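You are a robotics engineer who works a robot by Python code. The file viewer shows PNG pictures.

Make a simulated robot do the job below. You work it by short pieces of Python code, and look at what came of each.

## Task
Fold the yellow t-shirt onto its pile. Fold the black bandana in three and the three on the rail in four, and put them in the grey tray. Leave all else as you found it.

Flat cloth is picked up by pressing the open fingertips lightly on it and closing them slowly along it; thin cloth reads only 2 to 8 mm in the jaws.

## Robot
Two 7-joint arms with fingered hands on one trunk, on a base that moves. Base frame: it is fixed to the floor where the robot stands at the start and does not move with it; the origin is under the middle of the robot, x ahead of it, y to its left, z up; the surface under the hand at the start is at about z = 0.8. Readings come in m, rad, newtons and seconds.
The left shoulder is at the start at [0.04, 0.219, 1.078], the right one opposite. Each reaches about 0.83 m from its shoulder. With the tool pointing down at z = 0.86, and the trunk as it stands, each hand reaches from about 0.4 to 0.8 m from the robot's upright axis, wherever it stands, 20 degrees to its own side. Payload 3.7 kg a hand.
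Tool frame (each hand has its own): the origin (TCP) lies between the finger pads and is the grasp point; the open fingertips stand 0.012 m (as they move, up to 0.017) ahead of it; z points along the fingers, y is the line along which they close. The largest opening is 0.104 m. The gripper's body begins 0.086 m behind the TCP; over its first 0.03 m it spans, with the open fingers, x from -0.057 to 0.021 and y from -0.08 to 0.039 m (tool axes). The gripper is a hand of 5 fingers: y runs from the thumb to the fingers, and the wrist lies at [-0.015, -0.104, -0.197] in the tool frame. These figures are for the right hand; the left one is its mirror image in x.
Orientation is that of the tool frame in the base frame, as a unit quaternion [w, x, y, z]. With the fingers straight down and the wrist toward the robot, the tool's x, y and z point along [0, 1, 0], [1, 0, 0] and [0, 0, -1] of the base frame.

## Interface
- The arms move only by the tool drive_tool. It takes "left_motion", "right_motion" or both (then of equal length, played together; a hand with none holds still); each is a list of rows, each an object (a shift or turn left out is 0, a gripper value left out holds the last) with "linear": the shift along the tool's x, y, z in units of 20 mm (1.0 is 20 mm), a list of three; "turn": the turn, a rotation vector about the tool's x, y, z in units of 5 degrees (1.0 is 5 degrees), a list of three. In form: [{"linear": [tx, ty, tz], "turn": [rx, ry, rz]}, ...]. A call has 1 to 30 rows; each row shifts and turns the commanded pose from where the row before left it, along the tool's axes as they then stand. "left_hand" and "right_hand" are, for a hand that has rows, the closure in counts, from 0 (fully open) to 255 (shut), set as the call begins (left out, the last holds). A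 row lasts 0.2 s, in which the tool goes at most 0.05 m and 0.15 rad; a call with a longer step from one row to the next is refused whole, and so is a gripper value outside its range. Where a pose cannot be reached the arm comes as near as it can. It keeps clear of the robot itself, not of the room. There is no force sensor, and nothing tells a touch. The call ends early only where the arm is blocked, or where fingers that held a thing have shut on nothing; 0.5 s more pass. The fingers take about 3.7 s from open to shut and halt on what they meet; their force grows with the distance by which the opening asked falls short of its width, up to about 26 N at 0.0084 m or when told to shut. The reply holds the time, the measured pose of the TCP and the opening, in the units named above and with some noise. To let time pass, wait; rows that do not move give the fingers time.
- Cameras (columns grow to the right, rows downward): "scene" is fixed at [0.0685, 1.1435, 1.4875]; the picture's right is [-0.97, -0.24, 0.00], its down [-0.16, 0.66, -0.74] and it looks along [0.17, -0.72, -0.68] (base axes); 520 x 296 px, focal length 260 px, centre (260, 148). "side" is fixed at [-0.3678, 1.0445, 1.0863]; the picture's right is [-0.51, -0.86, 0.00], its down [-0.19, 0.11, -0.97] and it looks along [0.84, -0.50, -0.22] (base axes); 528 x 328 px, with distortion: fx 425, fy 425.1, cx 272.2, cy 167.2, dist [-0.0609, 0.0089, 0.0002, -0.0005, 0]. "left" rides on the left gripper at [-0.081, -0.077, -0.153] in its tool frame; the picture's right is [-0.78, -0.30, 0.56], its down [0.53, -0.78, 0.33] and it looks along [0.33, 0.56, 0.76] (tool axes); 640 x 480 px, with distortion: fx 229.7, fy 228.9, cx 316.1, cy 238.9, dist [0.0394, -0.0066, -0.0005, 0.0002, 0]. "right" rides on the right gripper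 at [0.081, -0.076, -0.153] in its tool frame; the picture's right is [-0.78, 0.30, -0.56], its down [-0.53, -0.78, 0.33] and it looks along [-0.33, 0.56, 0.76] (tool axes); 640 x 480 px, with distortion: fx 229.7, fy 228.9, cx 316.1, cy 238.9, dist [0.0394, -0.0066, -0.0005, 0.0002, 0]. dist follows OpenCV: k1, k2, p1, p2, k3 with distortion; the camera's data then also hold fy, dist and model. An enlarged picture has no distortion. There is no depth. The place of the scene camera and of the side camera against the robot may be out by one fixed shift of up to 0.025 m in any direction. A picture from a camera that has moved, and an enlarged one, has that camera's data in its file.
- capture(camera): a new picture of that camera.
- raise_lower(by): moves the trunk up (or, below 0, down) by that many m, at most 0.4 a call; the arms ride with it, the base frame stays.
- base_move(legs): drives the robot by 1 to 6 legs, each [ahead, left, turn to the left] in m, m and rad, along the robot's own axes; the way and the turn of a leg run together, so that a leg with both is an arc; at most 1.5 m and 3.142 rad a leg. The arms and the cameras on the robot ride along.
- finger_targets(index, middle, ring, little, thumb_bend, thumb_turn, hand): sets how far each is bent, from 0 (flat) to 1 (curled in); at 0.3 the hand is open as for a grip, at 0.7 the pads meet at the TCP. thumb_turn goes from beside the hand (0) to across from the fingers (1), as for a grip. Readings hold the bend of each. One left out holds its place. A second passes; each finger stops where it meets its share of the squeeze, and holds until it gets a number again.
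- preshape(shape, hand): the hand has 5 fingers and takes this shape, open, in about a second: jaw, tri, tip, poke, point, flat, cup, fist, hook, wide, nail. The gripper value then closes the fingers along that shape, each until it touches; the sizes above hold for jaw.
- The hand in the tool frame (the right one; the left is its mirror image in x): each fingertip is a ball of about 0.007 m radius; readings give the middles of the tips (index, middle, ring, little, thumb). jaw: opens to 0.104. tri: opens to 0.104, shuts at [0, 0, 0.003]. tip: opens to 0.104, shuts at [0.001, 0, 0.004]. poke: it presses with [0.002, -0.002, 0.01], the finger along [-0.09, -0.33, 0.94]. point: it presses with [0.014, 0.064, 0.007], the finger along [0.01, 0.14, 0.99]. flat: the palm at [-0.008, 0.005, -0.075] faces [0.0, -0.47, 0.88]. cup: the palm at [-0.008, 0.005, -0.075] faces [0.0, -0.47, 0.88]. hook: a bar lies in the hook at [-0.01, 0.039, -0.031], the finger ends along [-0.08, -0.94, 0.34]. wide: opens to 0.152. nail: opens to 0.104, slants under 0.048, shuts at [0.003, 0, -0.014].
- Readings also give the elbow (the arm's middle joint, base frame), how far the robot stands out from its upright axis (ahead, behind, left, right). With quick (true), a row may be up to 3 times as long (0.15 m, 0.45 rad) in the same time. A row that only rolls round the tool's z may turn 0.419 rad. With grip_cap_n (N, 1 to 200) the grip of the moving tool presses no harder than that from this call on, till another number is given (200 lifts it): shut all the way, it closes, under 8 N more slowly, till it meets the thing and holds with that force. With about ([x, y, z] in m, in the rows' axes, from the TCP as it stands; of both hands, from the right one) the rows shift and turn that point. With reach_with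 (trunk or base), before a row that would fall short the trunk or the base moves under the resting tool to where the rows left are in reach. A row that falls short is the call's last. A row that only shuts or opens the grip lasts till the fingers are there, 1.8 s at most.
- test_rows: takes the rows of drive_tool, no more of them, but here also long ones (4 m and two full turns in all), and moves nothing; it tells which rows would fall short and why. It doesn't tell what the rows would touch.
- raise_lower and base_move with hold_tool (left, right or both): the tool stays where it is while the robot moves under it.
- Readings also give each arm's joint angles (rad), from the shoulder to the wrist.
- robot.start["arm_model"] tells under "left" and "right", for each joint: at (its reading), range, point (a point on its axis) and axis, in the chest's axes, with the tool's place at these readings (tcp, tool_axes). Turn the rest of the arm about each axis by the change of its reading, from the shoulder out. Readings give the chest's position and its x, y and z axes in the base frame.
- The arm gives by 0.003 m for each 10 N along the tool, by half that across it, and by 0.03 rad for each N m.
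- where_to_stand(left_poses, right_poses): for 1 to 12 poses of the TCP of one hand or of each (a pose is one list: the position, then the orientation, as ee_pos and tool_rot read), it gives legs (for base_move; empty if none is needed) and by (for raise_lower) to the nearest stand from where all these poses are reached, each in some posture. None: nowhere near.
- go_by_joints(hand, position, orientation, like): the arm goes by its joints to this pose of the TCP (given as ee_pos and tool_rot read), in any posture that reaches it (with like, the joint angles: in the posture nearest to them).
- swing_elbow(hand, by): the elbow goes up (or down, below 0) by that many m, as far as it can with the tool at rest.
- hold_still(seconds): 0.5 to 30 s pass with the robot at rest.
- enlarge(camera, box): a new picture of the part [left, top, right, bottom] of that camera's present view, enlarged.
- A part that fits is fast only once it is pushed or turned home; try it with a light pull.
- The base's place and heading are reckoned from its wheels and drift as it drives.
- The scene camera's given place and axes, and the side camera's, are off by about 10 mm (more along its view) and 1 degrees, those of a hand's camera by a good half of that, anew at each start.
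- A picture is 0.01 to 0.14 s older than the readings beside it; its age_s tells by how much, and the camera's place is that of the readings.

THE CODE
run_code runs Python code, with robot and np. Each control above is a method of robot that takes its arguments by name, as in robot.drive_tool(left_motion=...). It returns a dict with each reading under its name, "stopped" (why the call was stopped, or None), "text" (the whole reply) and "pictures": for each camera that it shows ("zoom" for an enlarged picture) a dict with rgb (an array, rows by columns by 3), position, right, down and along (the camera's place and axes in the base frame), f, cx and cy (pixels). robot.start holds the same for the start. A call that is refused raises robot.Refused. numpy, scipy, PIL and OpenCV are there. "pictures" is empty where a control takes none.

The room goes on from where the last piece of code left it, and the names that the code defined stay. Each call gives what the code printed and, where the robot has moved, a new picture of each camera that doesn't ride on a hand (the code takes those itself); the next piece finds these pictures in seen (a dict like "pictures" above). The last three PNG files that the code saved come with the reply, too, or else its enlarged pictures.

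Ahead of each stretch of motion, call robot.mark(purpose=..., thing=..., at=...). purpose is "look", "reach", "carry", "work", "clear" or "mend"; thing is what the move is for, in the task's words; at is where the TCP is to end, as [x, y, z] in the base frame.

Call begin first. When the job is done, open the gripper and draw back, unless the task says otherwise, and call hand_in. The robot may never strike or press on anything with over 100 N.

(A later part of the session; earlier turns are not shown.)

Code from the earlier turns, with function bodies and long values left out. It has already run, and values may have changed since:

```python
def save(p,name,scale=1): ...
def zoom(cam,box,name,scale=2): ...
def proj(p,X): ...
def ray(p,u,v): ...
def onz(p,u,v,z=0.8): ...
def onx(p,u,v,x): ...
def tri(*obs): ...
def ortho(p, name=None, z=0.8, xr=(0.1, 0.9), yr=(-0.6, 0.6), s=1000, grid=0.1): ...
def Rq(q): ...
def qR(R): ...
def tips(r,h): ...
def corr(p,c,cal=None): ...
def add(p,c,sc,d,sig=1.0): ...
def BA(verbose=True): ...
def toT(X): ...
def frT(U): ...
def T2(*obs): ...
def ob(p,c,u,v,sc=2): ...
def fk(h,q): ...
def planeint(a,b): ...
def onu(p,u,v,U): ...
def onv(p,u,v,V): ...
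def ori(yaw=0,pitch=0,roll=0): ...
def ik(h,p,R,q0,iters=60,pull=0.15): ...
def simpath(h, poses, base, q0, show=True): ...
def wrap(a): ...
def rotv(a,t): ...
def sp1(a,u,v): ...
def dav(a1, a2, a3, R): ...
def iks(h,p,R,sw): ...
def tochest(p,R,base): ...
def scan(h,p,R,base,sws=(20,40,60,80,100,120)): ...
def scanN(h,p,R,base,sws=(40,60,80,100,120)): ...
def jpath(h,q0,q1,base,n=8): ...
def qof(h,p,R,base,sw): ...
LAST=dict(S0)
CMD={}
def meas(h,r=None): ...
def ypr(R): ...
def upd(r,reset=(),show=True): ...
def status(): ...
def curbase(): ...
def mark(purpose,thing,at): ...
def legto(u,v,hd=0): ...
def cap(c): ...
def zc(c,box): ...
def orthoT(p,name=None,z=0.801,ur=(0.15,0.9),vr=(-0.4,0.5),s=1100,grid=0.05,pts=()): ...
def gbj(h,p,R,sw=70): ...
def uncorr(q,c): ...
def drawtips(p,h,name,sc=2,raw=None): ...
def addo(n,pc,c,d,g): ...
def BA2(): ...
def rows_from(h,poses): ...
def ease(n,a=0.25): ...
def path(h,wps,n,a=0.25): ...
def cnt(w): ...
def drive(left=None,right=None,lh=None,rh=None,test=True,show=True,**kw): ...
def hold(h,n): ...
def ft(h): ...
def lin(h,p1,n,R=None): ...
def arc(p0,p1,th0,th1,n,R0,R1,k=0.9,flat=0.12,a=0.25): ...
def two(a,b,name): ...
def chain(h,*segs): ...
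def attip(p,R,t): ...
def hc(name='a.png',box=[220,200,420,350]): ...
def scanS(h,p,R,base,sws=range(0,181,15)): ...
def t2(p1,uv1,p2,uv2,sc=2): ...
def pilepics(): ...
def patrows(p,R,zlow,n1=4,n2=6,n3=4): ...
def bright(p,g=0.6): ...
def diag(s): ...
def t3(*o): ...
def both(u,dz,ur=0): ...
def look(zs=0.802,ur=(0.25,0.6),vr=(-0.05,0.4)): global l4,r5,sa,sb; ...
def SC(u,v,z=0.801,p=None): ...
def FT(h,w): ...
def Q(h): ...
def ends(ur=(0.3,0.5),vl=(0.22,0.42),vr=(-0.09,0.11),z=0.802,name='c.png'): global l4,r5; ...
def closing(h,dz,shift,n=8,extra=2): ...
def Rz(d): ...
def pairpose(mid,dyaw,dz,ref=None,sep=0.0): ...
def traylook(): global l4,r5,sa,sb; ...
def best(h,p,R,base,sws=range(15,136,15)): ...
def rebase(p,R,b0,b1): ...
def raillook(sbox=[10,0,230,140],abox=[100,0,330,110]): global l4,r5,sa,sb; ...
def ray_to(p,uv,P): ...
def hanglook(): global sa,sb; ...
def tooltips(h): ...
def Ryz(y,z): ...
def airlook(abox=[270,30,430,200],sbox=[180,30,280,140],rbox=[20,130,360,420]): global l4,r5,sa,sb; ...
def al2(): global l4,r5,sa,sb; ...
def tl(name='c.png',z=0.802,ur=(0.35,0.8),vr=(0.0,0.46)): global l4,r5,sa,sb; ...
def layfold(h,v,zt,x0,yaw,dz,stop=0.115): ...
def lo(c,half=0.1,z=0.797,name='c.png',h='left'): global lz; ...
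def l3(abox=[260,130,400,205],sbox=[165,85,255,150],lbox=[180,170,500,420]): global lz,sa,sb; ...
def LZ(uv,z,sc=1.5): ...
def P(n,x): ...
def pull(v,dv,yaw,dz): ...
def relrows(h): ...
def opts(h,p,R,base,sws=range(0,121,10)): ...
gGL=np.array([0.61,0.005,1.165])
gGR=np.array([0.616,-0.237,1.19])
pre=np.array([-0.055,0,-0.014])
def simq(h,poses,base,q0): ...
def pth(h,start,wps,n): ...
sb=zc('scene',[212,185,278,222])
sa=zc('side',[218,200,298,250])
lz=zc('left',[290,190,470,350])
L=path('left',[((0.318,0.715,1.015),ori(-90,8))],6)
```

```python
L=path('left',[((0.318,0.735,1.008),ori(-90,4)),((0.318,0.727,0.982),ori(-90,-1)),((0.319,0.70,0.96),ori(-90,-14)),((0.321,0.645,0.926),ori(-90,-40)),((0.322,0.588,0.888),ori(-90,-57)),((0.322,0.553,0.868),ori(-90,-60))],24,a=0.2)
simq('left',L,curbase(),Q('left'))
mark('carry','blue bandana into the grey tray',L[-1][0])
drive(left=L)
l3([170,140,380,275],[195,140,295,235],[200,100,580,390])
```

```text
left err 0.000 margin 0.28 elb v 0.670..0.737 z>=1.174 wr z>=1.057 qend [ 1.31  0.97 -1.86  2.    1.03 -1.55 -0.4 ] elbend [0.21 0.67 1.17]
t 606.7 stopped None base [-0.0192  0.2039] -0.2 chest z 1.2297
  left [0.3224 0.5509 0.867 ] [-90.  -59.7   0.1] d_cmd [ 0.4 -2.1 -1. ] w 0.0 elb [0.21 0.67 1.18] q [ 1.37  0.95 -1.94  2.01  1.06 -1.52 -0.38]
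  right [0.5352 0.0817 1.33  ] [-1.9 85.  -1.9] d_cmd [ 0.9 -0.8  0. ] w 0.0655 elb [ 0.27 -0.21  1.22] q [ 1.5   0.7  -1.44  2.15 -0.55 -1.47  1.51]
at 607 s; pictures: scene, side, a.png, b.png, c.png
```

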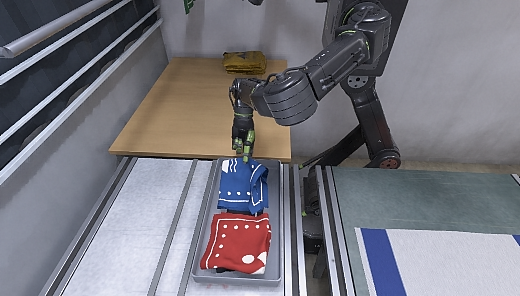

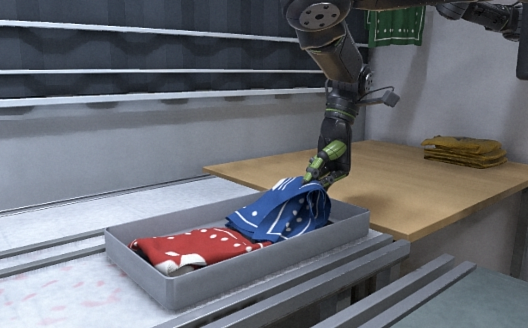

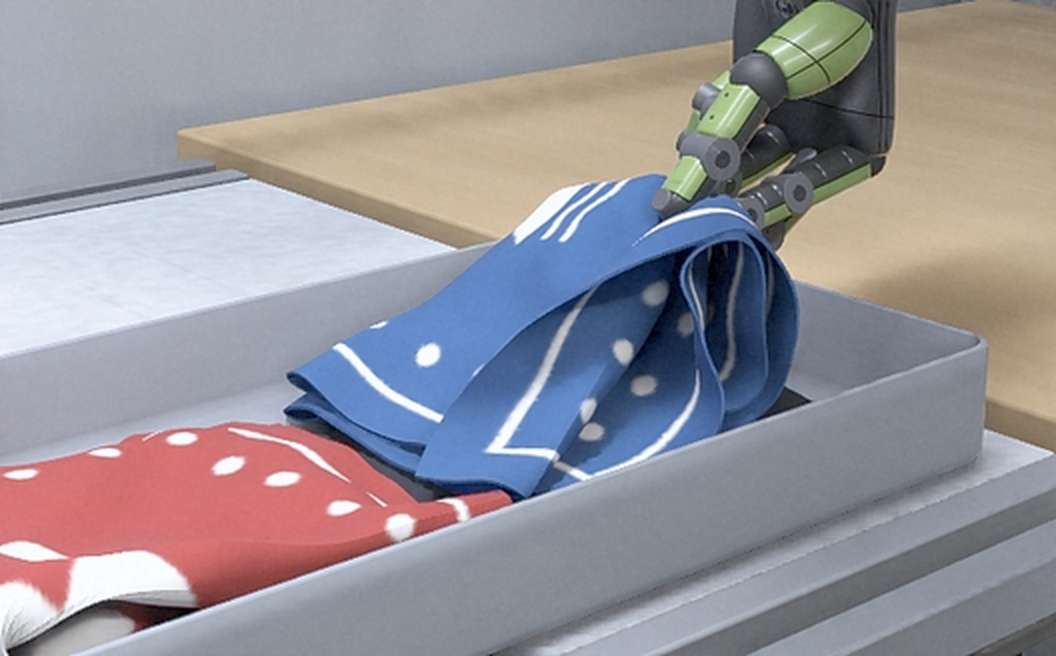

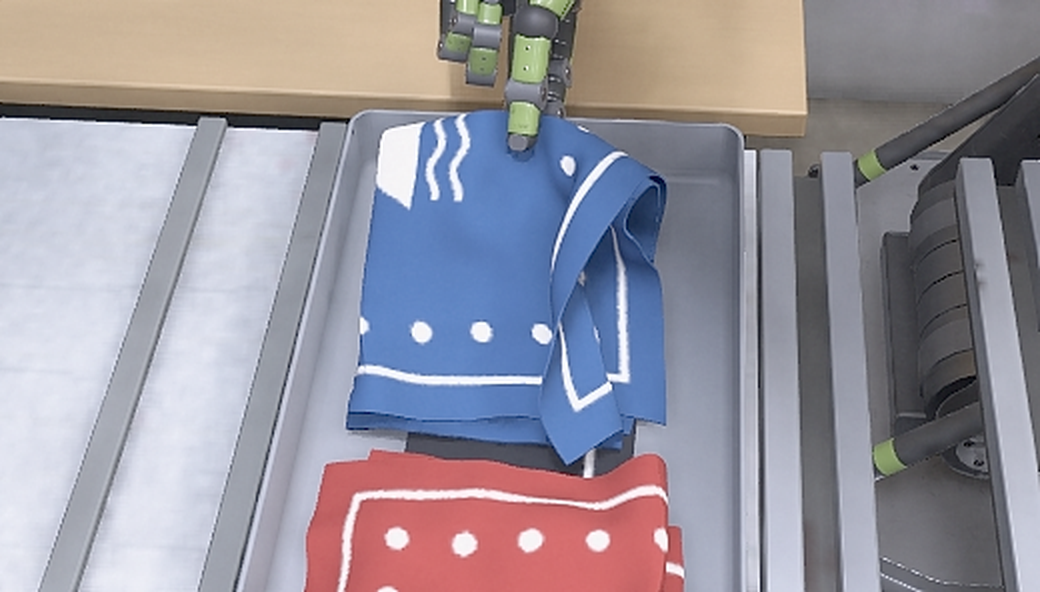

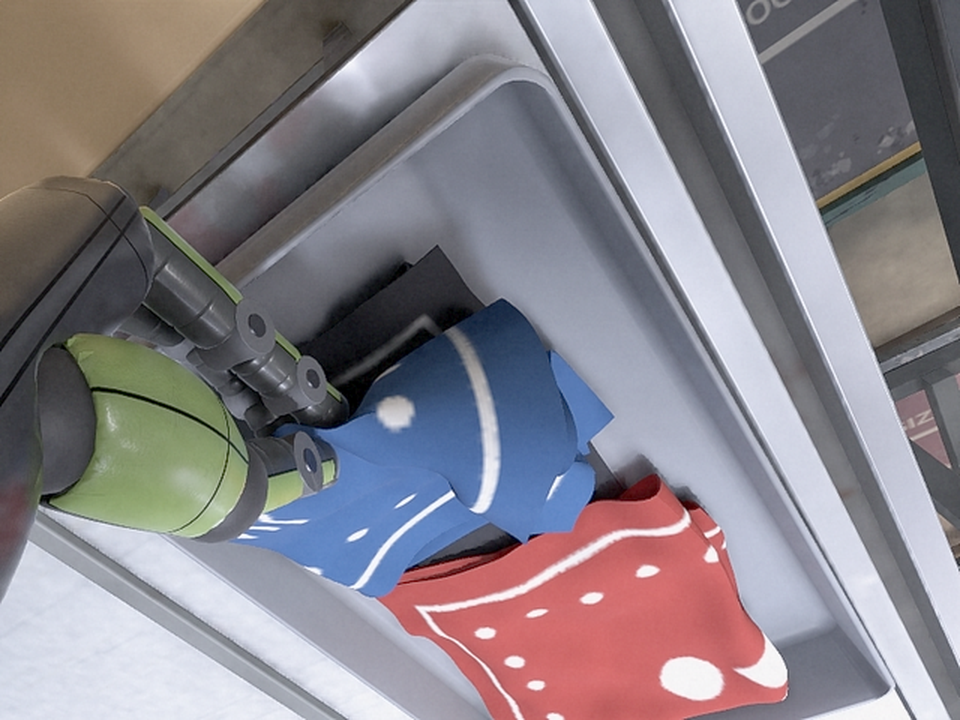

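```python
p,R=CMD['left']; p1=p-R[:,1]*0.014
L=chain('left',([(p1,R)],5),([(p1-R[:,2]*0.03+[0,-0.004,-0.002],R),(p1+[0,-0.035,0.04],ori(-90,-45))],7))
mark('clear','blue bandana',L[-1][0])
drive(left=L,lh=cnt(0.036))
l3([190,160,370,272],[200,150,290,230],[200,100,580,390])
```

```text
t 609.8 stopped None base [-0.0192  0.2039] -0.2 chest z 1.2299
  left [0.3228 0.5233 0.9199] [-89.5 -44.7   0.4] d_cmd [ 0.8 -1.7 -0.2] w 0.0366 elb [0.18 0.69 1.21] q [ 1.48  1.1  -1.81  2.12  1.29 -1.44 -0.5 ]
  right [0.535  0.082  1.3301] [-1.9 85.  -1.9] d_cmd [ 0.6 -0.4  0.1] w 0.0655 elb [ 0.27 -0.21  1.22] q [ 1.5   0.7  -1.44  2.15 -0.55 -1.47  1.51]
at 610 s; pictures: scene, side, a.png, b.png, c.png
```

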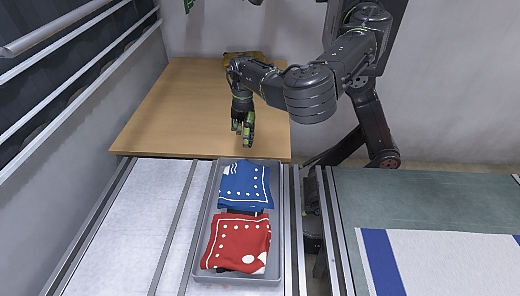

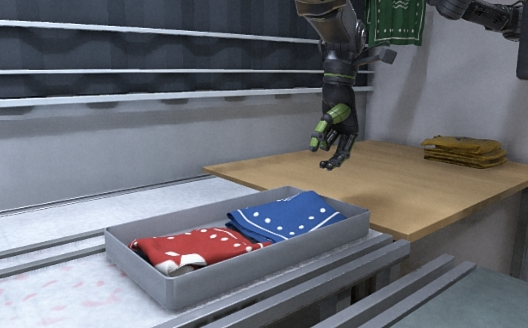

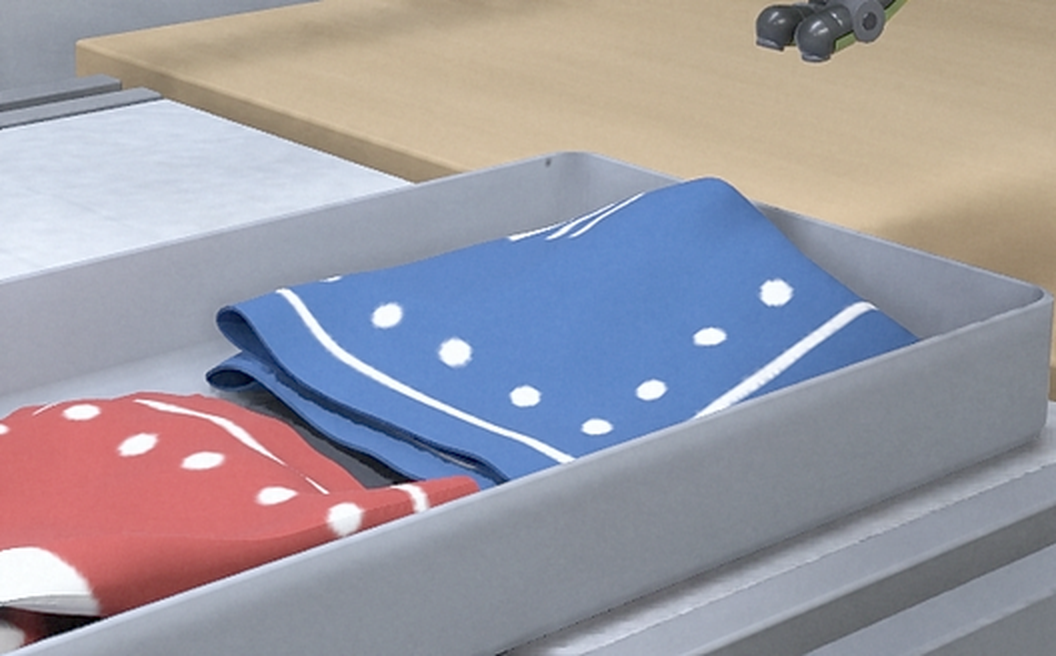

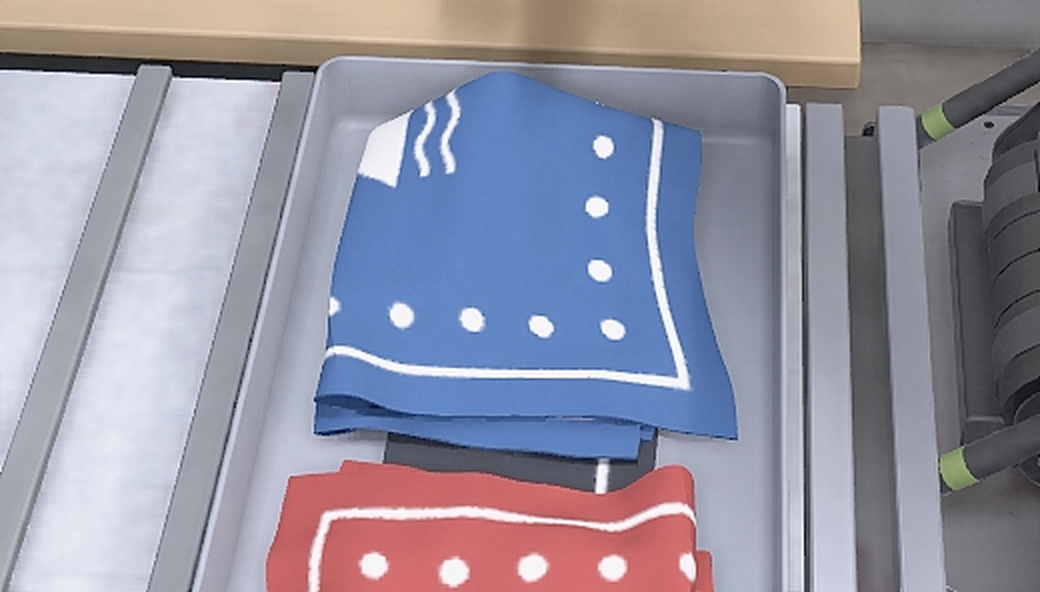

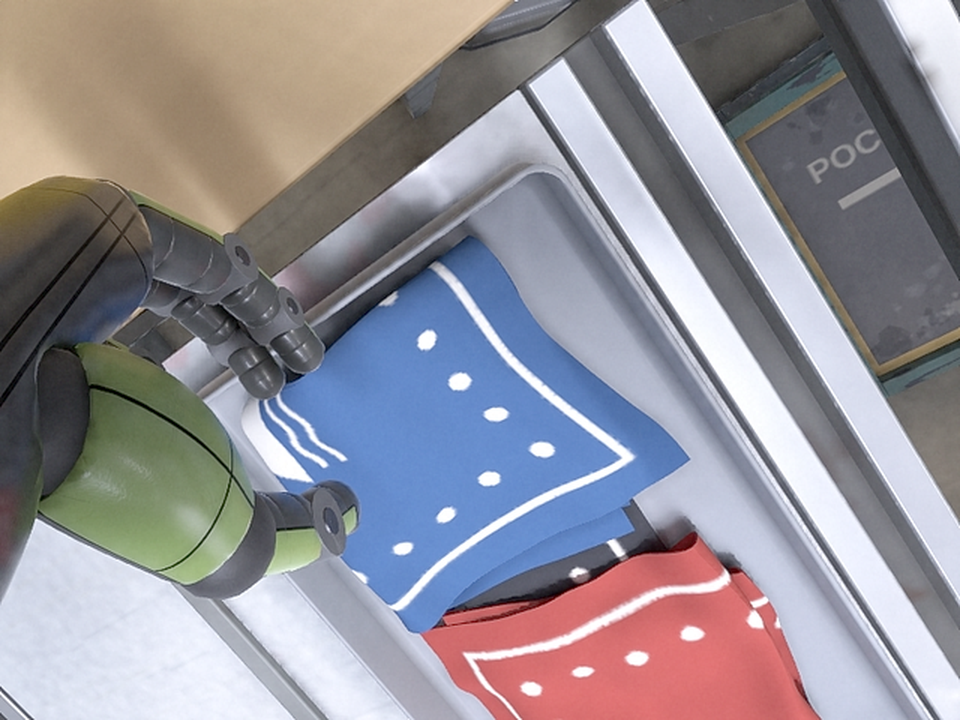

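```python
P('peak',t2(sb,(510,72),sa,(712,178))); P('far top',t2(sb,(316,398),sa,(220,316))); P('far bottom',t2(sb,(315,432),sa,(207,379)))
for n,uv,z in [('L1 near',(737,438),0.808),('L3 near',(640,457),0.821),('L4 near',(657,440),0.819),('ridge near',(701,130),0.83),('vertex',(368,135),0.83)]: print(n,SC(*uv,z=z).round(3))
l4=cap('left'); orthoT(bright(l4,0.7),'c.png',z=0.815,ur=(0.2,0.45),vr=(0.47,0.90),s=2300,grid=0.02,pts=ft('left'))
sb=zc('scene',[210,155,280,222]); save(bright(sb,0.7),'b.png',2)
```

```text
peak [0.3457 0.5254 0.8578] [0.0019 0.0019]
far top [0.4064 0.6774 0.8274] [0. 0.]
far bottom [0.4087 0.6807 0.8075] [0.0004 0.0004]
L1 near [0.239 0.672 0.808]
L3 near [0.277 0.692 0.821]
L4 near [0.271 0.682 0.819]
ridge near [0.26  0.527 0.83 ]
vertex [0.408 0.54  0.83 ]
at 610 s; pictures: c.png, b.png
```

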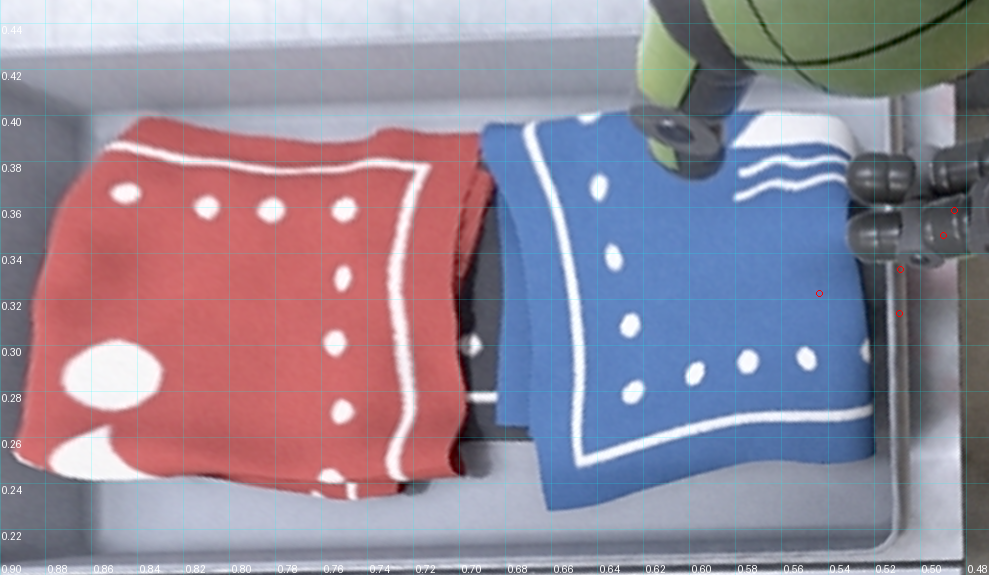

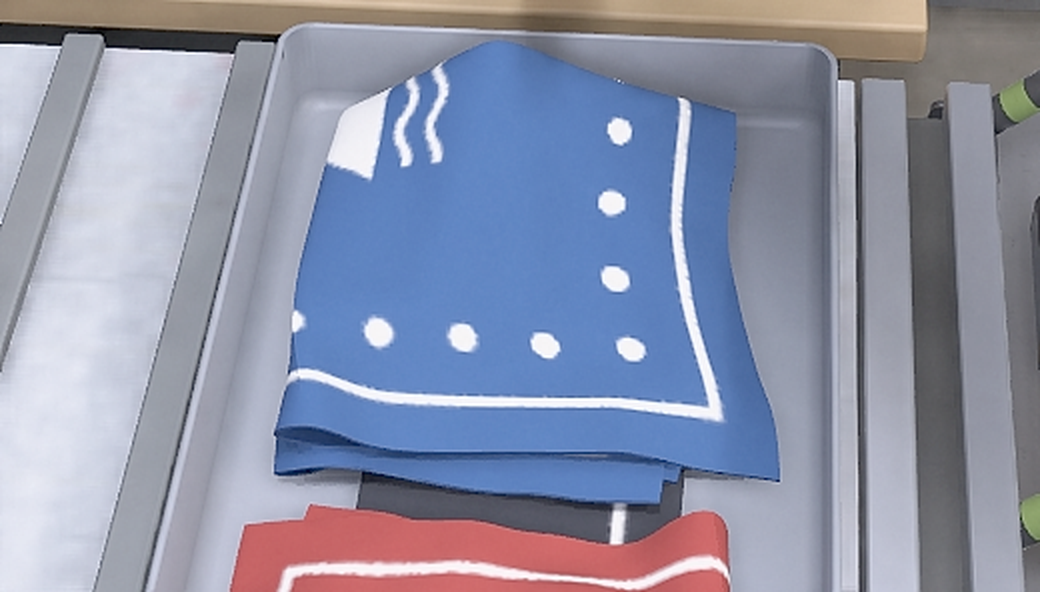

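```python
RT_=ori(-90,-25)
L=path('left',[((0.336,0.556,0.895),RT_),((0.337,0.563,0.842),RT_)],9)
simq('left',L,curbase(),Q('left'))
mark('work','blue bandana, pat the crease flat',L[-1][0])
drive(left=L)
print(ft('left')[[0,1,4]])
sa=zc('side',[190,160,370,272]); save(bright(sa,0.7),'c.png',2)
L=path('left',[((0.337,0.56,0.90),RT_)],4)
mark('clear','blue bandana',L[-1][0])
drive(left=L)
sa=zc('side',[190,160,370,272]); save(bright(sa,0.7),'a.png',2); sb=zc('scene',[200,150,290,230]); save(bright(sb,0.7),'b.png',2)
```

```text
left err 0.000 margin 0.41 elb v 0.698..0.720 z>=1.197 wr z>=1.065 qend [ 1.31  1.26 -1.81  1.84  1.55 -1.   -1.03] elbend [0.13 0.72 1.2 ]
t 612.0 stopped None base [-0.0192  0.204 ] -0.2 chest z 1.2299
  left [0.3385 0.5616 0.8455] [-89.6 -24.2   0.5] d_cmd [ 1.5 -1.4  3.5] w 0.0347 elb [0.13 0.72 1.19] q [ 1.29  1.26 -1.77  1.84  1.55 -1.01 -1.02]
  right [0.5341 0.0827 1.3305] [-1.9 85.  -1.9] d_cmd [-0.3  0.2  0.5] w 0.0655 elb [ 0.27 -0.21  1.22] q [ 1.5   0.7  -1.44  2.15 -0.55 -1.47  1.52]
[[0.3295 0.5409 0.8316]
 [0.3471 0.5461 0.8361]
 [0.3379 0.586  0.8531]]
t 613.4 stopped None base [-0.0193  0.2038] -0.2 chest z 1.2293
  left [0.3371 0.5578 0.8997] [-89.9 -24.9  -0.1] d_cmd [ 0.1 -2.2 -0.3] w 0.0375 elb [0.12 0.72 1.21] q [ 1.42  1.31 -1.75  1.94  1.59 -1.15 -0.98]
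  right [0.5352 0.0823 1.3298] [-1.9 85.  -1.9] d_cmd [ 0.9 -0.1 -0.2] w 0.0655 elb [ 0.27 -0.21  1.22] q [ 1.5   0.7  -1.44  2.15 -0.55 -1.47  1.51]
at 613 s; pictures: scene, side, c.png, a.png, b.png
```

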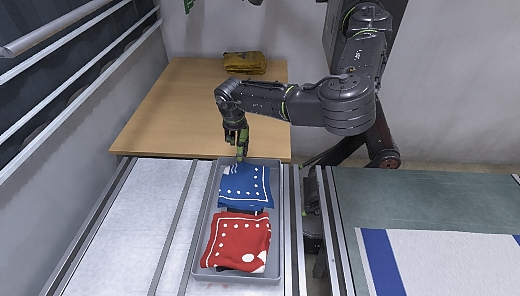

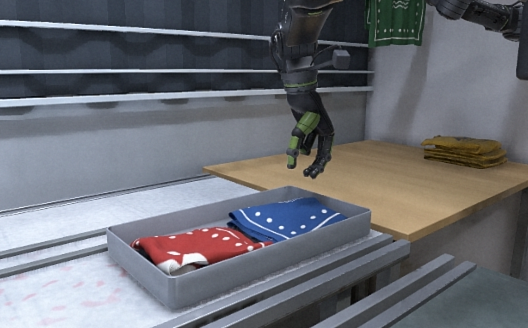

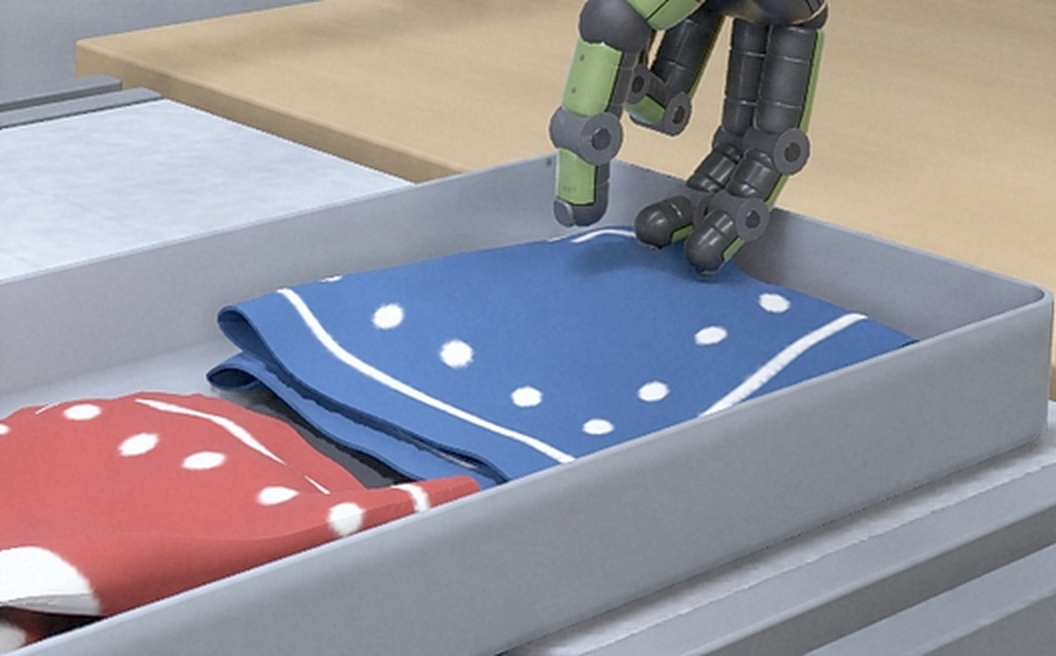

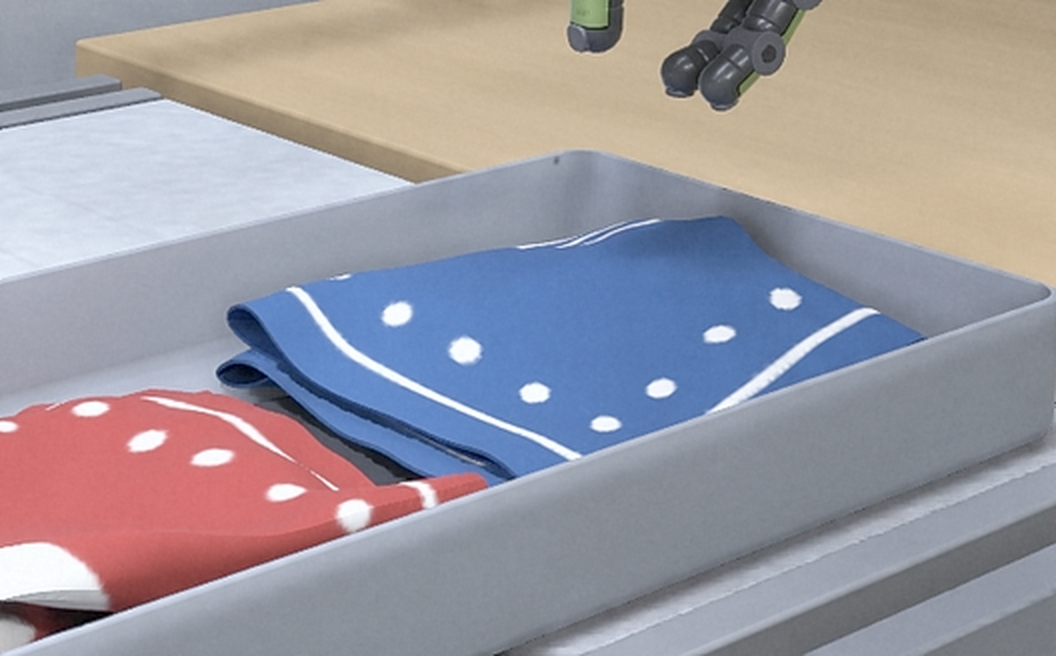

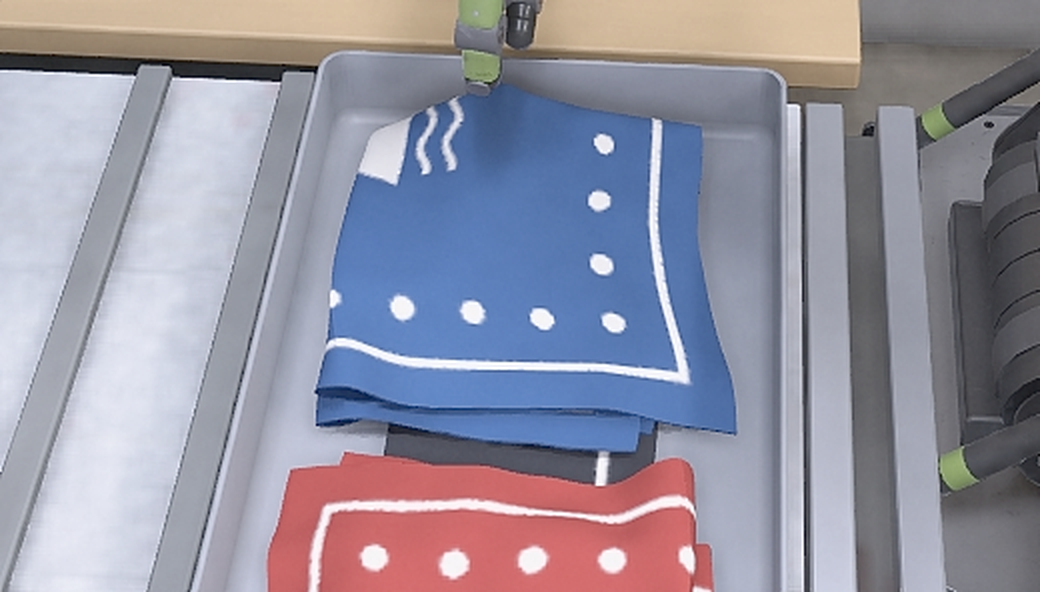

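```python
seq=[((0.325,0.24,0.806),0),((0.325,0.33,0.865),-35),((0.325,0.48,0.885),-50),((0.325,0.60,0.885),-50),((0.325,0.70,0.875),-50)]
for bu in (-0.17,-0.10,-0.02):
  for hd in (0,12):
    for cz in (1.10,1.23):
        base=(bu,0.204,hd,cz)
        print(base,[best('left',p,ori(90,pt),base,range(30,151,15)) for p,pt in seq])
print('first fold poses')
for bu in (-0.17,-0.13,-0.10):
  for hd in (0,12):
    for cz in (1.10,1.23):
        base=(bu,0.204,hd,cz)
        print(base,[best(h,(u,v,z),ori(y,pt),base) for h,v,y in (('left',0.375,-4),('right',0.105,4)) for u,z,pt in ((0.225,1.12,20),(0.50,0.91,18),(0.235,0.843,46))])
```

```text
(-0.17, 0.204, 0, 1.1) ['D0.53 m0.25@120', 'D0.45 m0.44@105', 'D0.46 m0.56@90', 'D0.51 m0.50@105', 'D0.57 m0.52@105']
(-0.17, 0.204, 0, 1.23) ['D0.57 m0.24@105', 'D0.47 m0.46@90', 'D0.48 m0.74@90', 'D0.53 m0.81@105', 'D0.59 m0.62@105']
(-0.17, 0.204, 12, 1.1) ['D0.57 m0.06@90', 'D0.49 m0.57@105', 'D0.51 m0.66@105', 'D0.55 m0.58@105', 'D0.61 m0.36@120']
(-0.17, 0.204, 12, 1.23) ['D0.61   --   ', 'D0.51 m0.60@90', 'D0.53 m0.73@90', 'D0.57 m0.76@105', 'D0.62   --   ']
(-0.1, 0.204, 0, 1.1) ['D0.48 m0.11@150', 'D0.38 m0.28@120', 'D0.40 m0.58@90', 'D0.46 m0.50@90', 'D0.52 m0.44@90']
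(-0.1, 0.204, 0, 1.23) ['D0.52 m0.07@90', 'D0.40 m0.35@75', 'D0.42 m0.76@90', 'D0.48 m0.83@105', 'D0.54 m0.76@105']
(-0.1, 0.204, 12, 1.1) ['D0.52 m0.13@105', 'D0.42 m0.41@120', 'D0.44 m0.59@105', 'D0.49 m0.56@105', 'D0.55 m0.55@105']
(-0.1, 0.204, 12, 1.23) ['D0.56 m0.12@90', 'D0.45 m0.43@75', 'D0.46 m0.75@90', 'D0.51 m0.74@105', 'D0.57 m0.72@105']
(-0.02, 0.204, 0, 1.1) ['D0.42 m0.03@105', 'D0.30 m0.07@135', 'D0.32 m0.36@90', 'D0.39 m0.29@75', 'D0.47 m0.26@75']
(-0.02, 0.204, 0, 1.23) ['D0.47   --   ', 'D0.33 m0.18@60', 'D0.35 m0.47@105', 'D0.42 m0.74@105', 'D0.49 m0.80@105']
(-0.02, 0.204, 12, 1.1) ['D0.45   --   ', 'D0.34 m0.23@135', 'D0.37 m0.52@90', 'D0.43 m0.51@90', 'D0.49 m0.44@90']
(-0.02, 0.204, 12, 1.23) ['D0.50   --   ', 'D0.37 m0.26@75', 'D0.39 m0.63@90', 'D0.45 m0.72@105', 'D0.52 m0.79@105']
first fold poses
(-0.17, 0.204, 0, 1.1) ['D0.26 m0.10@105', 'D0.47 m1.00@75', 'D0.25 m0.08@105', 'D0.27 m0.17@120', 'D0.48 m0.89@90', 'D0.27 m0.13@90']
(-0.17, 0.204, 0, 1.23) ['D0.20   --   ', 'D0.50 m0.98@90', 'D0.36 m0.50@90', 'D0.22   --   ', 'D0.51 m0.83@90', 'D0.37 m0.54@60']
(-0.17, 0.204, 12, 1.1) ['D0.29 m0.24@120', 'D0.52 m0.74@90', 'D0.28 m0.19@105', 'D0.24 m0.04@120', 'D0.44 m0.83@90', 'D0.24 m0.03@90']
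(-0.17, 0.204, 12, 1.23) ['D0.24 m0.05@135', 'D0.54 m0.67@90', 'D0.38 m0.59@90', 'D0.17   --   ', 'D0.47 m0.97@90', 'D0.35 m0.47@60']
(-0.13, 0.204, 0, 1.1) ['D0.23 m0.00@105', 'D0.43 m0.82@90', 'D0.23   --   ', 'D0.25 m0.07@135', 'D0.44 m0.87@90', 'D0.24 m0.06@75']
(-0.13, 0.204, 0, 1.23) ['D0.16   --   ', 'D0.46 m0.96@90', 'D0.35 m0.44@90', 'D0.18   --   ', 'D0.47 m0.91@90', 'D0.36 m0.48@60']
(-0.13, 0.204, 12, 1.1) ['D0.26 m0.12@120', 'D0.48 m0.84@90', 'D0.25 m0.09@105', 'D0.22   --   ', 'D0.40 m0.66@90', 'D0.22   --   ']
(-0.13, 0.204, 12, 1.23) ['D0.20   --   ', 'D0.51 m0.79@90', 'D0.36 m0.51@90', 'D0.14   --   ', 'D0.43 m0.80@90', 'D0.34 m0.42@45']
(-0.1, 0.204, 0, 1.1) ['D0.21   --   ', 'D0.40 m0.69@90', 'D0.21   --   ', 'D0.23 m0.01@135', 'D0.42 m0.73@90', 'D0.23 m0.01@75']
(-0.1, 0.204, 0, 1.23) ['D0.13   --   ', 'D0.44 m0.83@90', 'D0.34 m0.41@90', 'D0.16   --   ', 'D0.45 m0.87@90', 'D0.35 m0.45@45']
(-0.1, 0.204, 12, 1.1) ['D0.24 m0.04@120', 'D0.45 m0.90@90', 'D0.24 m0.03@105', 'D0.20   --   ', 'D0.37 m0.53@105', 'D0.21   --   ']
(-0.1, 0.204, 12, 1.23) ['D0.17   --   ', 'D0.48 m0.86@90', 'D0.35 m0.46@90', 'D0.12   --   ', 'D0.40 m0.68@90', 'D0.34 m0.41@30']
at 613 s; pictures: none, as the robot has not moved
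```

```python
print(LAST['stands out'], robot.start.get('stands out'))
l4=cap('left'); save(bright(l4,0.55),'c.png',1.6)
sb=zc('scene',[270,90,520,296]); save(bright(sb,0.6),'b.png',2)
sa=zc('side',[328,170,528,328]); save(bright(sa,0.55),'a.png',2)
```

```text
[0.58, 0.29, 0.59, 0.47] [0.66, 0.39, 0.6, 0.3]
at 613 s; pictures: c.png, b.png, a.png
```

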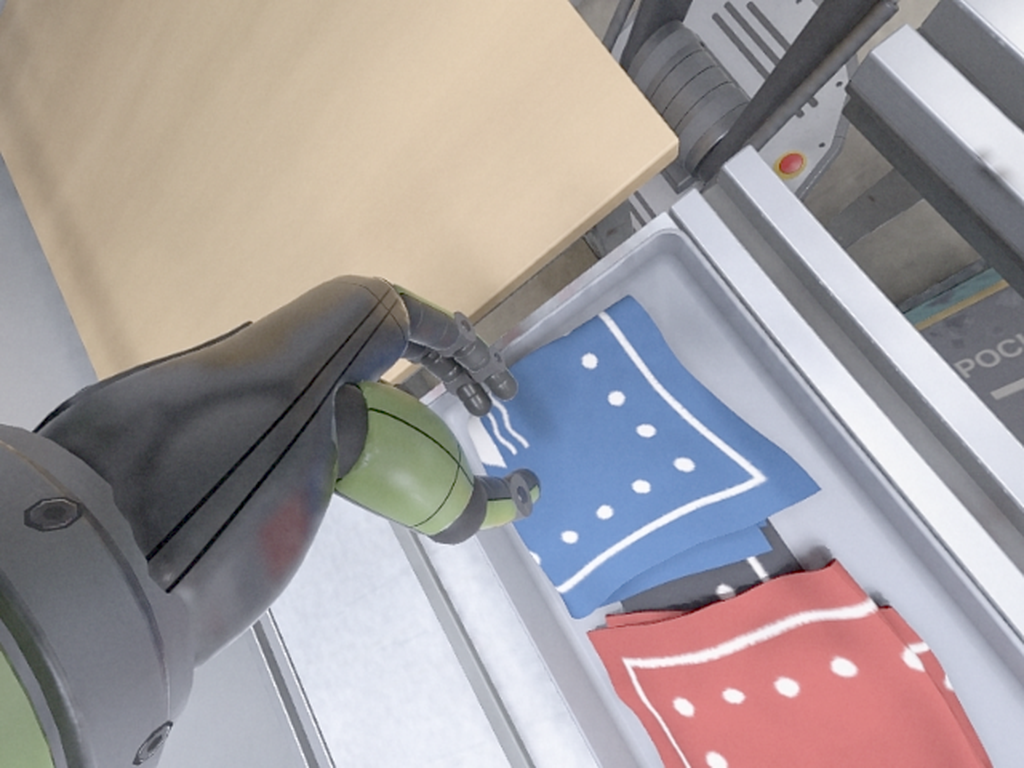

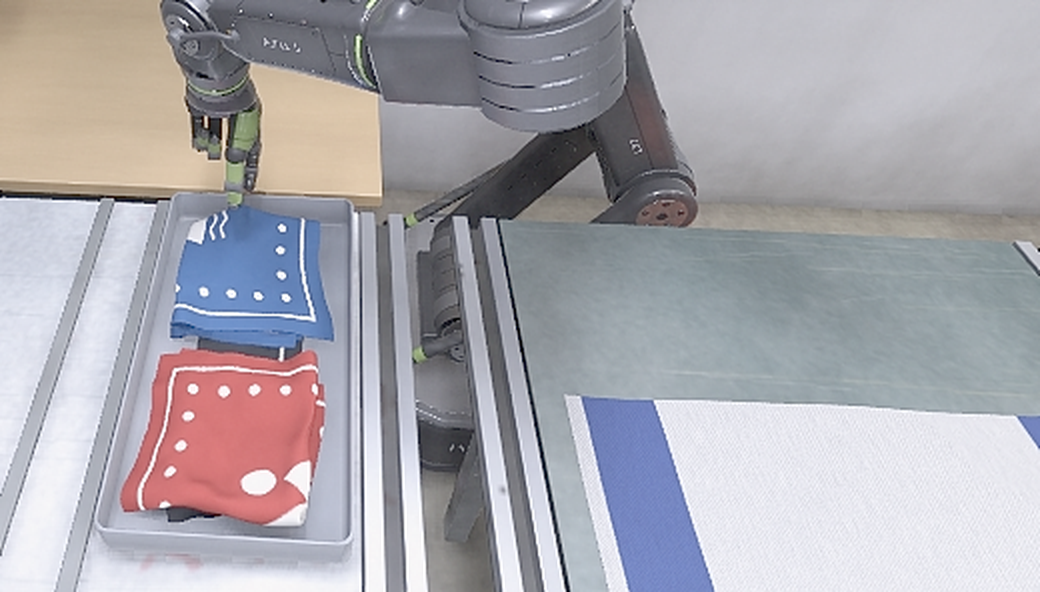

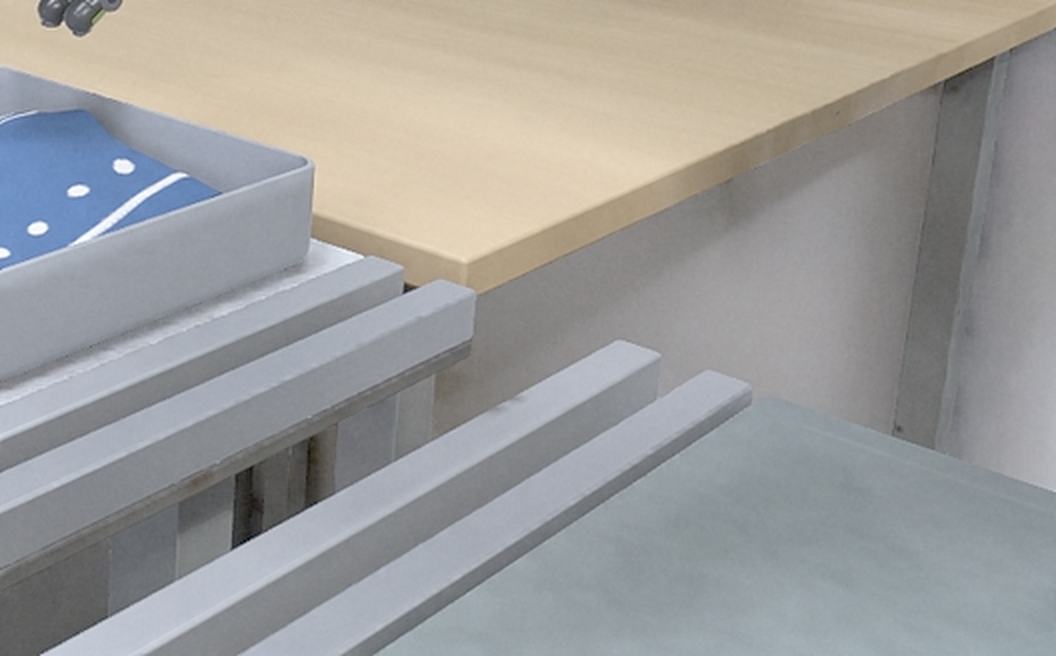

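```python
print('leg foot',SC(455,541,z=0.0).round(3),SC(444,535,z=0.0).round(3),SC(468,541,z=0.0).round(3))
for z in (0.03,0.06,0.1): print('base low',z,SC(422,465,z=z).round(3),SC(450,470,z=z).round(3))
for z in (0.18,0.22,0.26): print('base top',z,SC(420,408,z=z).round(3),SC(445,425,z=z).round(3),SC(468,425,z=z).round(3))
print('belt edge',SC(500,220,z=0.8).round(3),SC(1015,242,z=0.8).round(3))
print('wall foot',SC(420,197,z=0).round(3),SC(1000,238,z=0).round(3))
P('base corner',T2((l4,835/1.6,145/1.6),(sb,468/2,425/2)))
for z in (0.2,0.25): print('base edge in left cam',[toT(onz(l4,x/1.6,y/1.6,z)).round(3) for x,y in ((800,195),(833,150),(850,70),(790,163))])
print(curbase())
```

```text
leg foot [-0.018  0.56   0.   ] [0.002 0.55  0.   ] [-0.042  0.558  0.   ]
base low 0.03 [0.04  0.431 0.03 ] [-0.014  0.438  0.03 ]
base low 0.06 [0.044 0.445 0.06 ] [-0.009  0.452  0.06 ]
base low 0.1 [0.05  0.464 0.1  ] [-0.001  0.47   0.1  ]
base top 0.18 [0.059 0.392 0.18 ] [0.015 0.423 0.18 ] [-0.027  0.42   0.18 ]
base top 0.22 [0.065 0.414 0.22 ] [0.023 0.444 0.22 ] [-0.018  0.442  0.22 ]
base top 0.26 [0.072 0.436 0.26 ] [0.03  0.466 0.26 ] [-0.01   0.463  0.26 ]
belt edge [0.042 0.48  0.8  ] [-0.563  0.474  0.8  ]
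wall foot [-0.004 -0.338  0.   ] [-1.505 -0.291  0.   ]
base corner [-0.0326  0.47    0.387 ] [0.0695 0.0695]
base edge in left cam [array([-0.111,  0.419,  0.2  ]), array([-0.186,  0.384,  0.2  ]), array([-0.271,  0.283,  0.2  ]), array([-0.13 ,  0.358,  0.2  ])]
base edge in left cam [array([-0.09 ,  0.428,  0.25 ]), array([-0.16 ,  0.395,  0.25 ]), array([-0.24,  0.3 ,  0.25]), array([-0.107,  0.371,  0.25 ])]
(np.float64(-0.0203), np.float64(0.2033), np.float64(-0.2045626164460755), np.float64(1.2293))
at 613 s; pictures: none, as the robot has not moved
```

```python
res=[]
for bu in (-0.02,0.0,0.02):
  for bv in (0.10,0.135,0.17):
    for hd in (-5,-10,-15):
      for cz in (1.229,):
        base=(bu,bv,hd,cz)
        Lo=opts('left',gGL,ori(-12,122),base)
        if not Lo: continue
        ml=round(float(max(o[1] for o in Lo)),2)
        for yr,pt in ((-14,122),(-20,122)):
            A={o[0]:o for o in opts('right',gGR,ori(yr,pt),base)}; Bq={o[0]:o for o in opts('right',gGR+Rz(yr)@pre,ori(yr,pt),base)}
            ok=[(round(float(min(A[s][1],Bq[s][1])),2),s,round(float(min(A[s][2][1],Bq[s][2][1])),3),round(float(min(A[s][2][2],Bq[s][2][2])),3)) for s in A if s in Bq and min(A[s][2][1],Bq[s][2][1])>-0.255 and min(A[s][2][2],Bq[s][2][2])>0.945]
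            if ok: res.append((min(max(ok)[0],ml),base,yr,pt,max(ok),ml))
res.sort(reverse=True)
for r_ in res[:20]: print(r_)
print([ (z,(proj(sa,frT([0.22,0.415,z]))*2).round()) for z in (0.76,0.7,0.62)], (proj(sa,frT([0.22,-0.32,0.7]))*2).round())
```

```text
(0.36, (0.02, 0.1, -5, 1.229), -20, 122, (0.36, 30, -0.239, 0.961), 0.41)
(0.36, (0.02, 0.1, -15, 1.229), -20, 122, (0.36, 40, -0.253, 0.992), 0.6)
(0.36, (0.0, 0.1, -10, 1.229), -20, 122, (0.36, 40, -0.254, 0.992), 0.48)
(0.33, (0.02, 0.1, -10, 1.229), -20, 122, (0.33, 30, -0.235, 0.968), 0.51)
(0.33, (0.0, 0.1, -5, 1.229), -20, 122, (0.33, 30, -0.235, 0.969), 0.36)
(0.32, (0.02, 0.135, -10, 1.229), -20, 122, (0.32, 40, -0.236, 0.986), 0.41)
(0.32, (0.02, 0.135, -15, 1.229), -20, 122, (0.32, 50, -0.249, 1.012), 0.5)
(0.32, (0.0, 0.135, -10, 1.229), -20, 122, (0.32, 50, -0.25, 1.012), 0.37)
(0.3, (0.0, 0.1, -15, 1.229), -20, 122, (0.3, 40, -0.245, 1.001), 0.57)
(0.3, (-0.02, 0.1, -10, 1.229), -20, 122, (0.3, 40, -0.246, 1.002), 0.43)
(0.29, (0.02, 0.17, -15, 1.229), -20, 122, (0.29, 70, -0.253, 1.055), 0.41)
(0.29, (0.0, 0.135, -15, 1.229), -20, 122, (0.29, 60, -0.255, 1.038), 0.49)
(0.28, (0.02, 0.17, -10, 1.229), -20, 122, (0.32, 60, -0.25, 1.028), 0.28)
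(0.28, (0.02, 0.135, -5, 1.229), -20, 122, (0.35, 40, -0.24, 0.979), 0.28)
(0.28, (-0.02, 0.1, -5, 1.229), -20, 122, (0.36, 40, -0.253, 0.992), 0.28)
(0.25, (-0.02, 0.135, -10, 1.229), -20, 122, (0.25, 50, -0.24, 1.02), 0.3)
(0.25, (-0.02, 0.1, -15, 1.229), -20, 122, (0.25, 50, -0.251, 1.027), 0.53)
(0.22, (0.02, 0.1, -5, 1.229), -14, 122, (0.22, 30, -0.244, 0.961), 0.41)
(0.21, (0.02, 0.135, -5, 1.229), -14, 122, (0.21, 40, -0.245, 0.979), 0.28)
(0.21, (0.0, 0.17, -15, 1.229), -20, 122, (0.21, 100, -0.254, 1.119), 0.38)
[(0.76, array([432., 299.])), (0.7, array([423., 418.])), (0.62, array([410., 569.]))] [990. 120.]
at 613 s; pictures: none, as the robot has not moved
```

```python
b=curbase(); B2=(0.015,0.17,-15,b[3])
pR0,RR0=meas('right')
cands=[(o[0],o[1],o[2].round(3),o[3]) for o in opts('right',pR0,RR0,b,range(40,100,5))]
for c_ in cands: print(c_[0],round(c_[1],2),c_[2],c_[3].round(2))
RGR=ori(-20,122); RGL=ori(-10,122)
preR=gGR+Rz(-20)@pre; preL=gGL+Rz(-10)@pre
pr=rebase(pR0,RR0,b,B2); pl=rebase(*CMD['left'],b,B2); print(pr[0],pl[0],preR,preL)
def pullG(g,dv,yaw,dz): return [((0.545,g[1]+dv[0],1.238+dz),ori(yaw*0.8-2,108)),((0.495,g[1]+dv[1],1.37+dz),ori(yaw*0.6-4,88)),((0.42,g[1]+dv[2],1.52+dz),ori(yaw*0.5-6,70))]
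for c_ in cands:
    if c_[0] in (55,60,65,70):
        print('swivel',c_[0])
        s1=pth('right',pr,[((0.525,-0.16,1.23),ori(-19,108)),(preR,RGR),(gGR,RGR)],16); q1=simq('right',[pr]+s1,B2,c_[3])
        s2=pth('right',s1[-1],pullG(gGR,(0.06,0.14,0.21),-20,0.017),24); q2=simq('right',s2,B2,q1)
s1=pth('left',pl,[((0.45,0.40,1.0),ori(-70,5)),((0.50,0.22,1.10),ori(-25,65)),((0.535,0.08,1.14),ori(-12,108)),(preL,RGL),(gGL,RGL)],30); q1=simq('left',s1,B2,Q('left'))
s2=pth('left',s1[-1],pullG(gGL,(0.063,0.15,0.225),-10,0),24); q2=simq('left',s2,B2,q1)
```

```text
40 0.37 [ 0.253 -0.117  1.04 ] [ 0.84  0.35 -0.67  2.15 -0.7  -1.04  0.91]
45 0.37 [ 0.257 -0.133  1.055] [ 0.89  0.41 -0.74  2.15 -0.7  -1.09  0.98]
50 0.37 [ 0.261 -0.148  1.072] [ 0.95  0.46 -0.81  2.15 -0.69 -1.14  1.05]
55 0.37 [ 0.265 -0.161  1.09 ] [ 1.01  0.51 -0.88  2.15 -0.68 -1.19  1.12]
60 0.37 [ 0.268 -0.173  1.109] [ 1.08  0.56 -0.96  2.15 -0.67 -1.24  1.18]
65 0.37 [ 0.27  -0.183  1.128] [ 1.15  0.6  -1.05  2.15 -0.65 -1.29  1.25]
70 0.37 [ 0.272 -0.191  1.149] [ 1.23  0.63 -1.14  2.15 -0.63 -1.34  1.32]
75 0.37 [ 0.273 -0.198  1.171] [ 1.32  0.66 -1.24  2.15 -0.61 -1.38  1.38]
80 0.37 [ 0.274 -0.203  1.193] [ 1.41  0.68 -1.34  2.15 -0.58 -1.43  1.45]
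85 0.37 [ 0.274 -0.206  1.215] [ 1.5   0.69 -1.45  2.15 -0.55 -1.47  1.52]
90 0.37 [ 0.273 -0.207  1.237] [ 1.6   0.7  -1.56  2.15 -0.52 -1.51  1.58]
95 0.37 [ 0.272 -0.206  1.26 ] [ 1.7   0.69 -1.67  2.15 -0.49 -1.55  1.65]
[ 0.5212173  -0.08887177  1.3298    ] [0.4515433 0.4236299 0.9      ] [ 0.56431691 -0.21818889  1.176     ] [0.55583557 0.01455065 1.151     ]
swivel 55
  right err 0.000 margin 0.26 elb v -0.275..-0.212 z>=1.040 wr z>=0.983 qend [ 1.    0.36 -1.1   0.74 -1.97 -1.46  2.74] elbend [ 0.22 -0.21  1.07]
  right err 0.000 margin 0.17 elb v -0.291..-0.194 z>=1.066 wr z>=1.002 qend [ 1.8   0.24 -0.67  2.04  0.14 -1.84  0.72] elbend [ 0.27 -0.19  1.32]
swivel 60
  right err 0.000 margin 0.27 elb v -0.286..-0.215 z>=1.053 wr z>=0.983 qend [ 1.02  0.37 -1.16  0.74 -1.91 -1.48  2.74] elbend [ 0.22 -0.21  1.08]
  right err 0.000 margin 0.18 elb v -0.298..-0.203 z>=1.074 wr z>=1.002 qend [ 1.83  0.28 -0.71  2.04  0.18 -1.83  0.77] elbend [ 0.26 -0.2   1.32]
swivel 65
  right err 0.000 margin 0.27 elb v -0.296..-0.217 z>=1.064 wr z>=0.983 qend [ 1.04  0.37 -1.23  0.74 -1.85 -1.51  2.73] elbend [ 0.23 -0.22  1.08]
  right err 0.000 margin 0.19 elb v -0.305..-0.212 z>=1.080 wr z>=1.002 qend [ 1.86  0.32 -0.75  2.04  0.22 -1.82  0.83] elbend [ 0.25 -0.21  1.33]
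swivel 70
  right err 0.000 margin 0.28 elb v -0.303..-0.219 z>=1.074 wr z>=0.983 qend [ 1.06  0.38 -1.3   0.74 -1.8  -1.53  2.72] elbend [ 0.23 -0.22  1.09]
  right err 0.000 margin 0.20 elb v -0.310..-0.219 z>=1.087 wr z>=1.002 qend [ 1.9   0.35 -0.8   2.04  0.26 -1.81  0.88] elbend [ 0.24 -0.22  1.34]
  left err 0.038 margin 0.00 elb v 0.281..0.686 z>=1.069 wr z>=0.959 qend [ 1.05  0.01 -1.54  0.82 -1.68 -1.68  2.24] elbend [0.37 0.28 1.07]
  left err 0.003 margin 0.00 elb v 0.294..0.447 z>=1.063 wr z>=0.978 qend [ 1.9   0.53 -0.6   2.29  0.44 -2.    0.82] elbend [0.4  0.45 1.34]
at 613 s; pictures: none, as the robot has not moved
```

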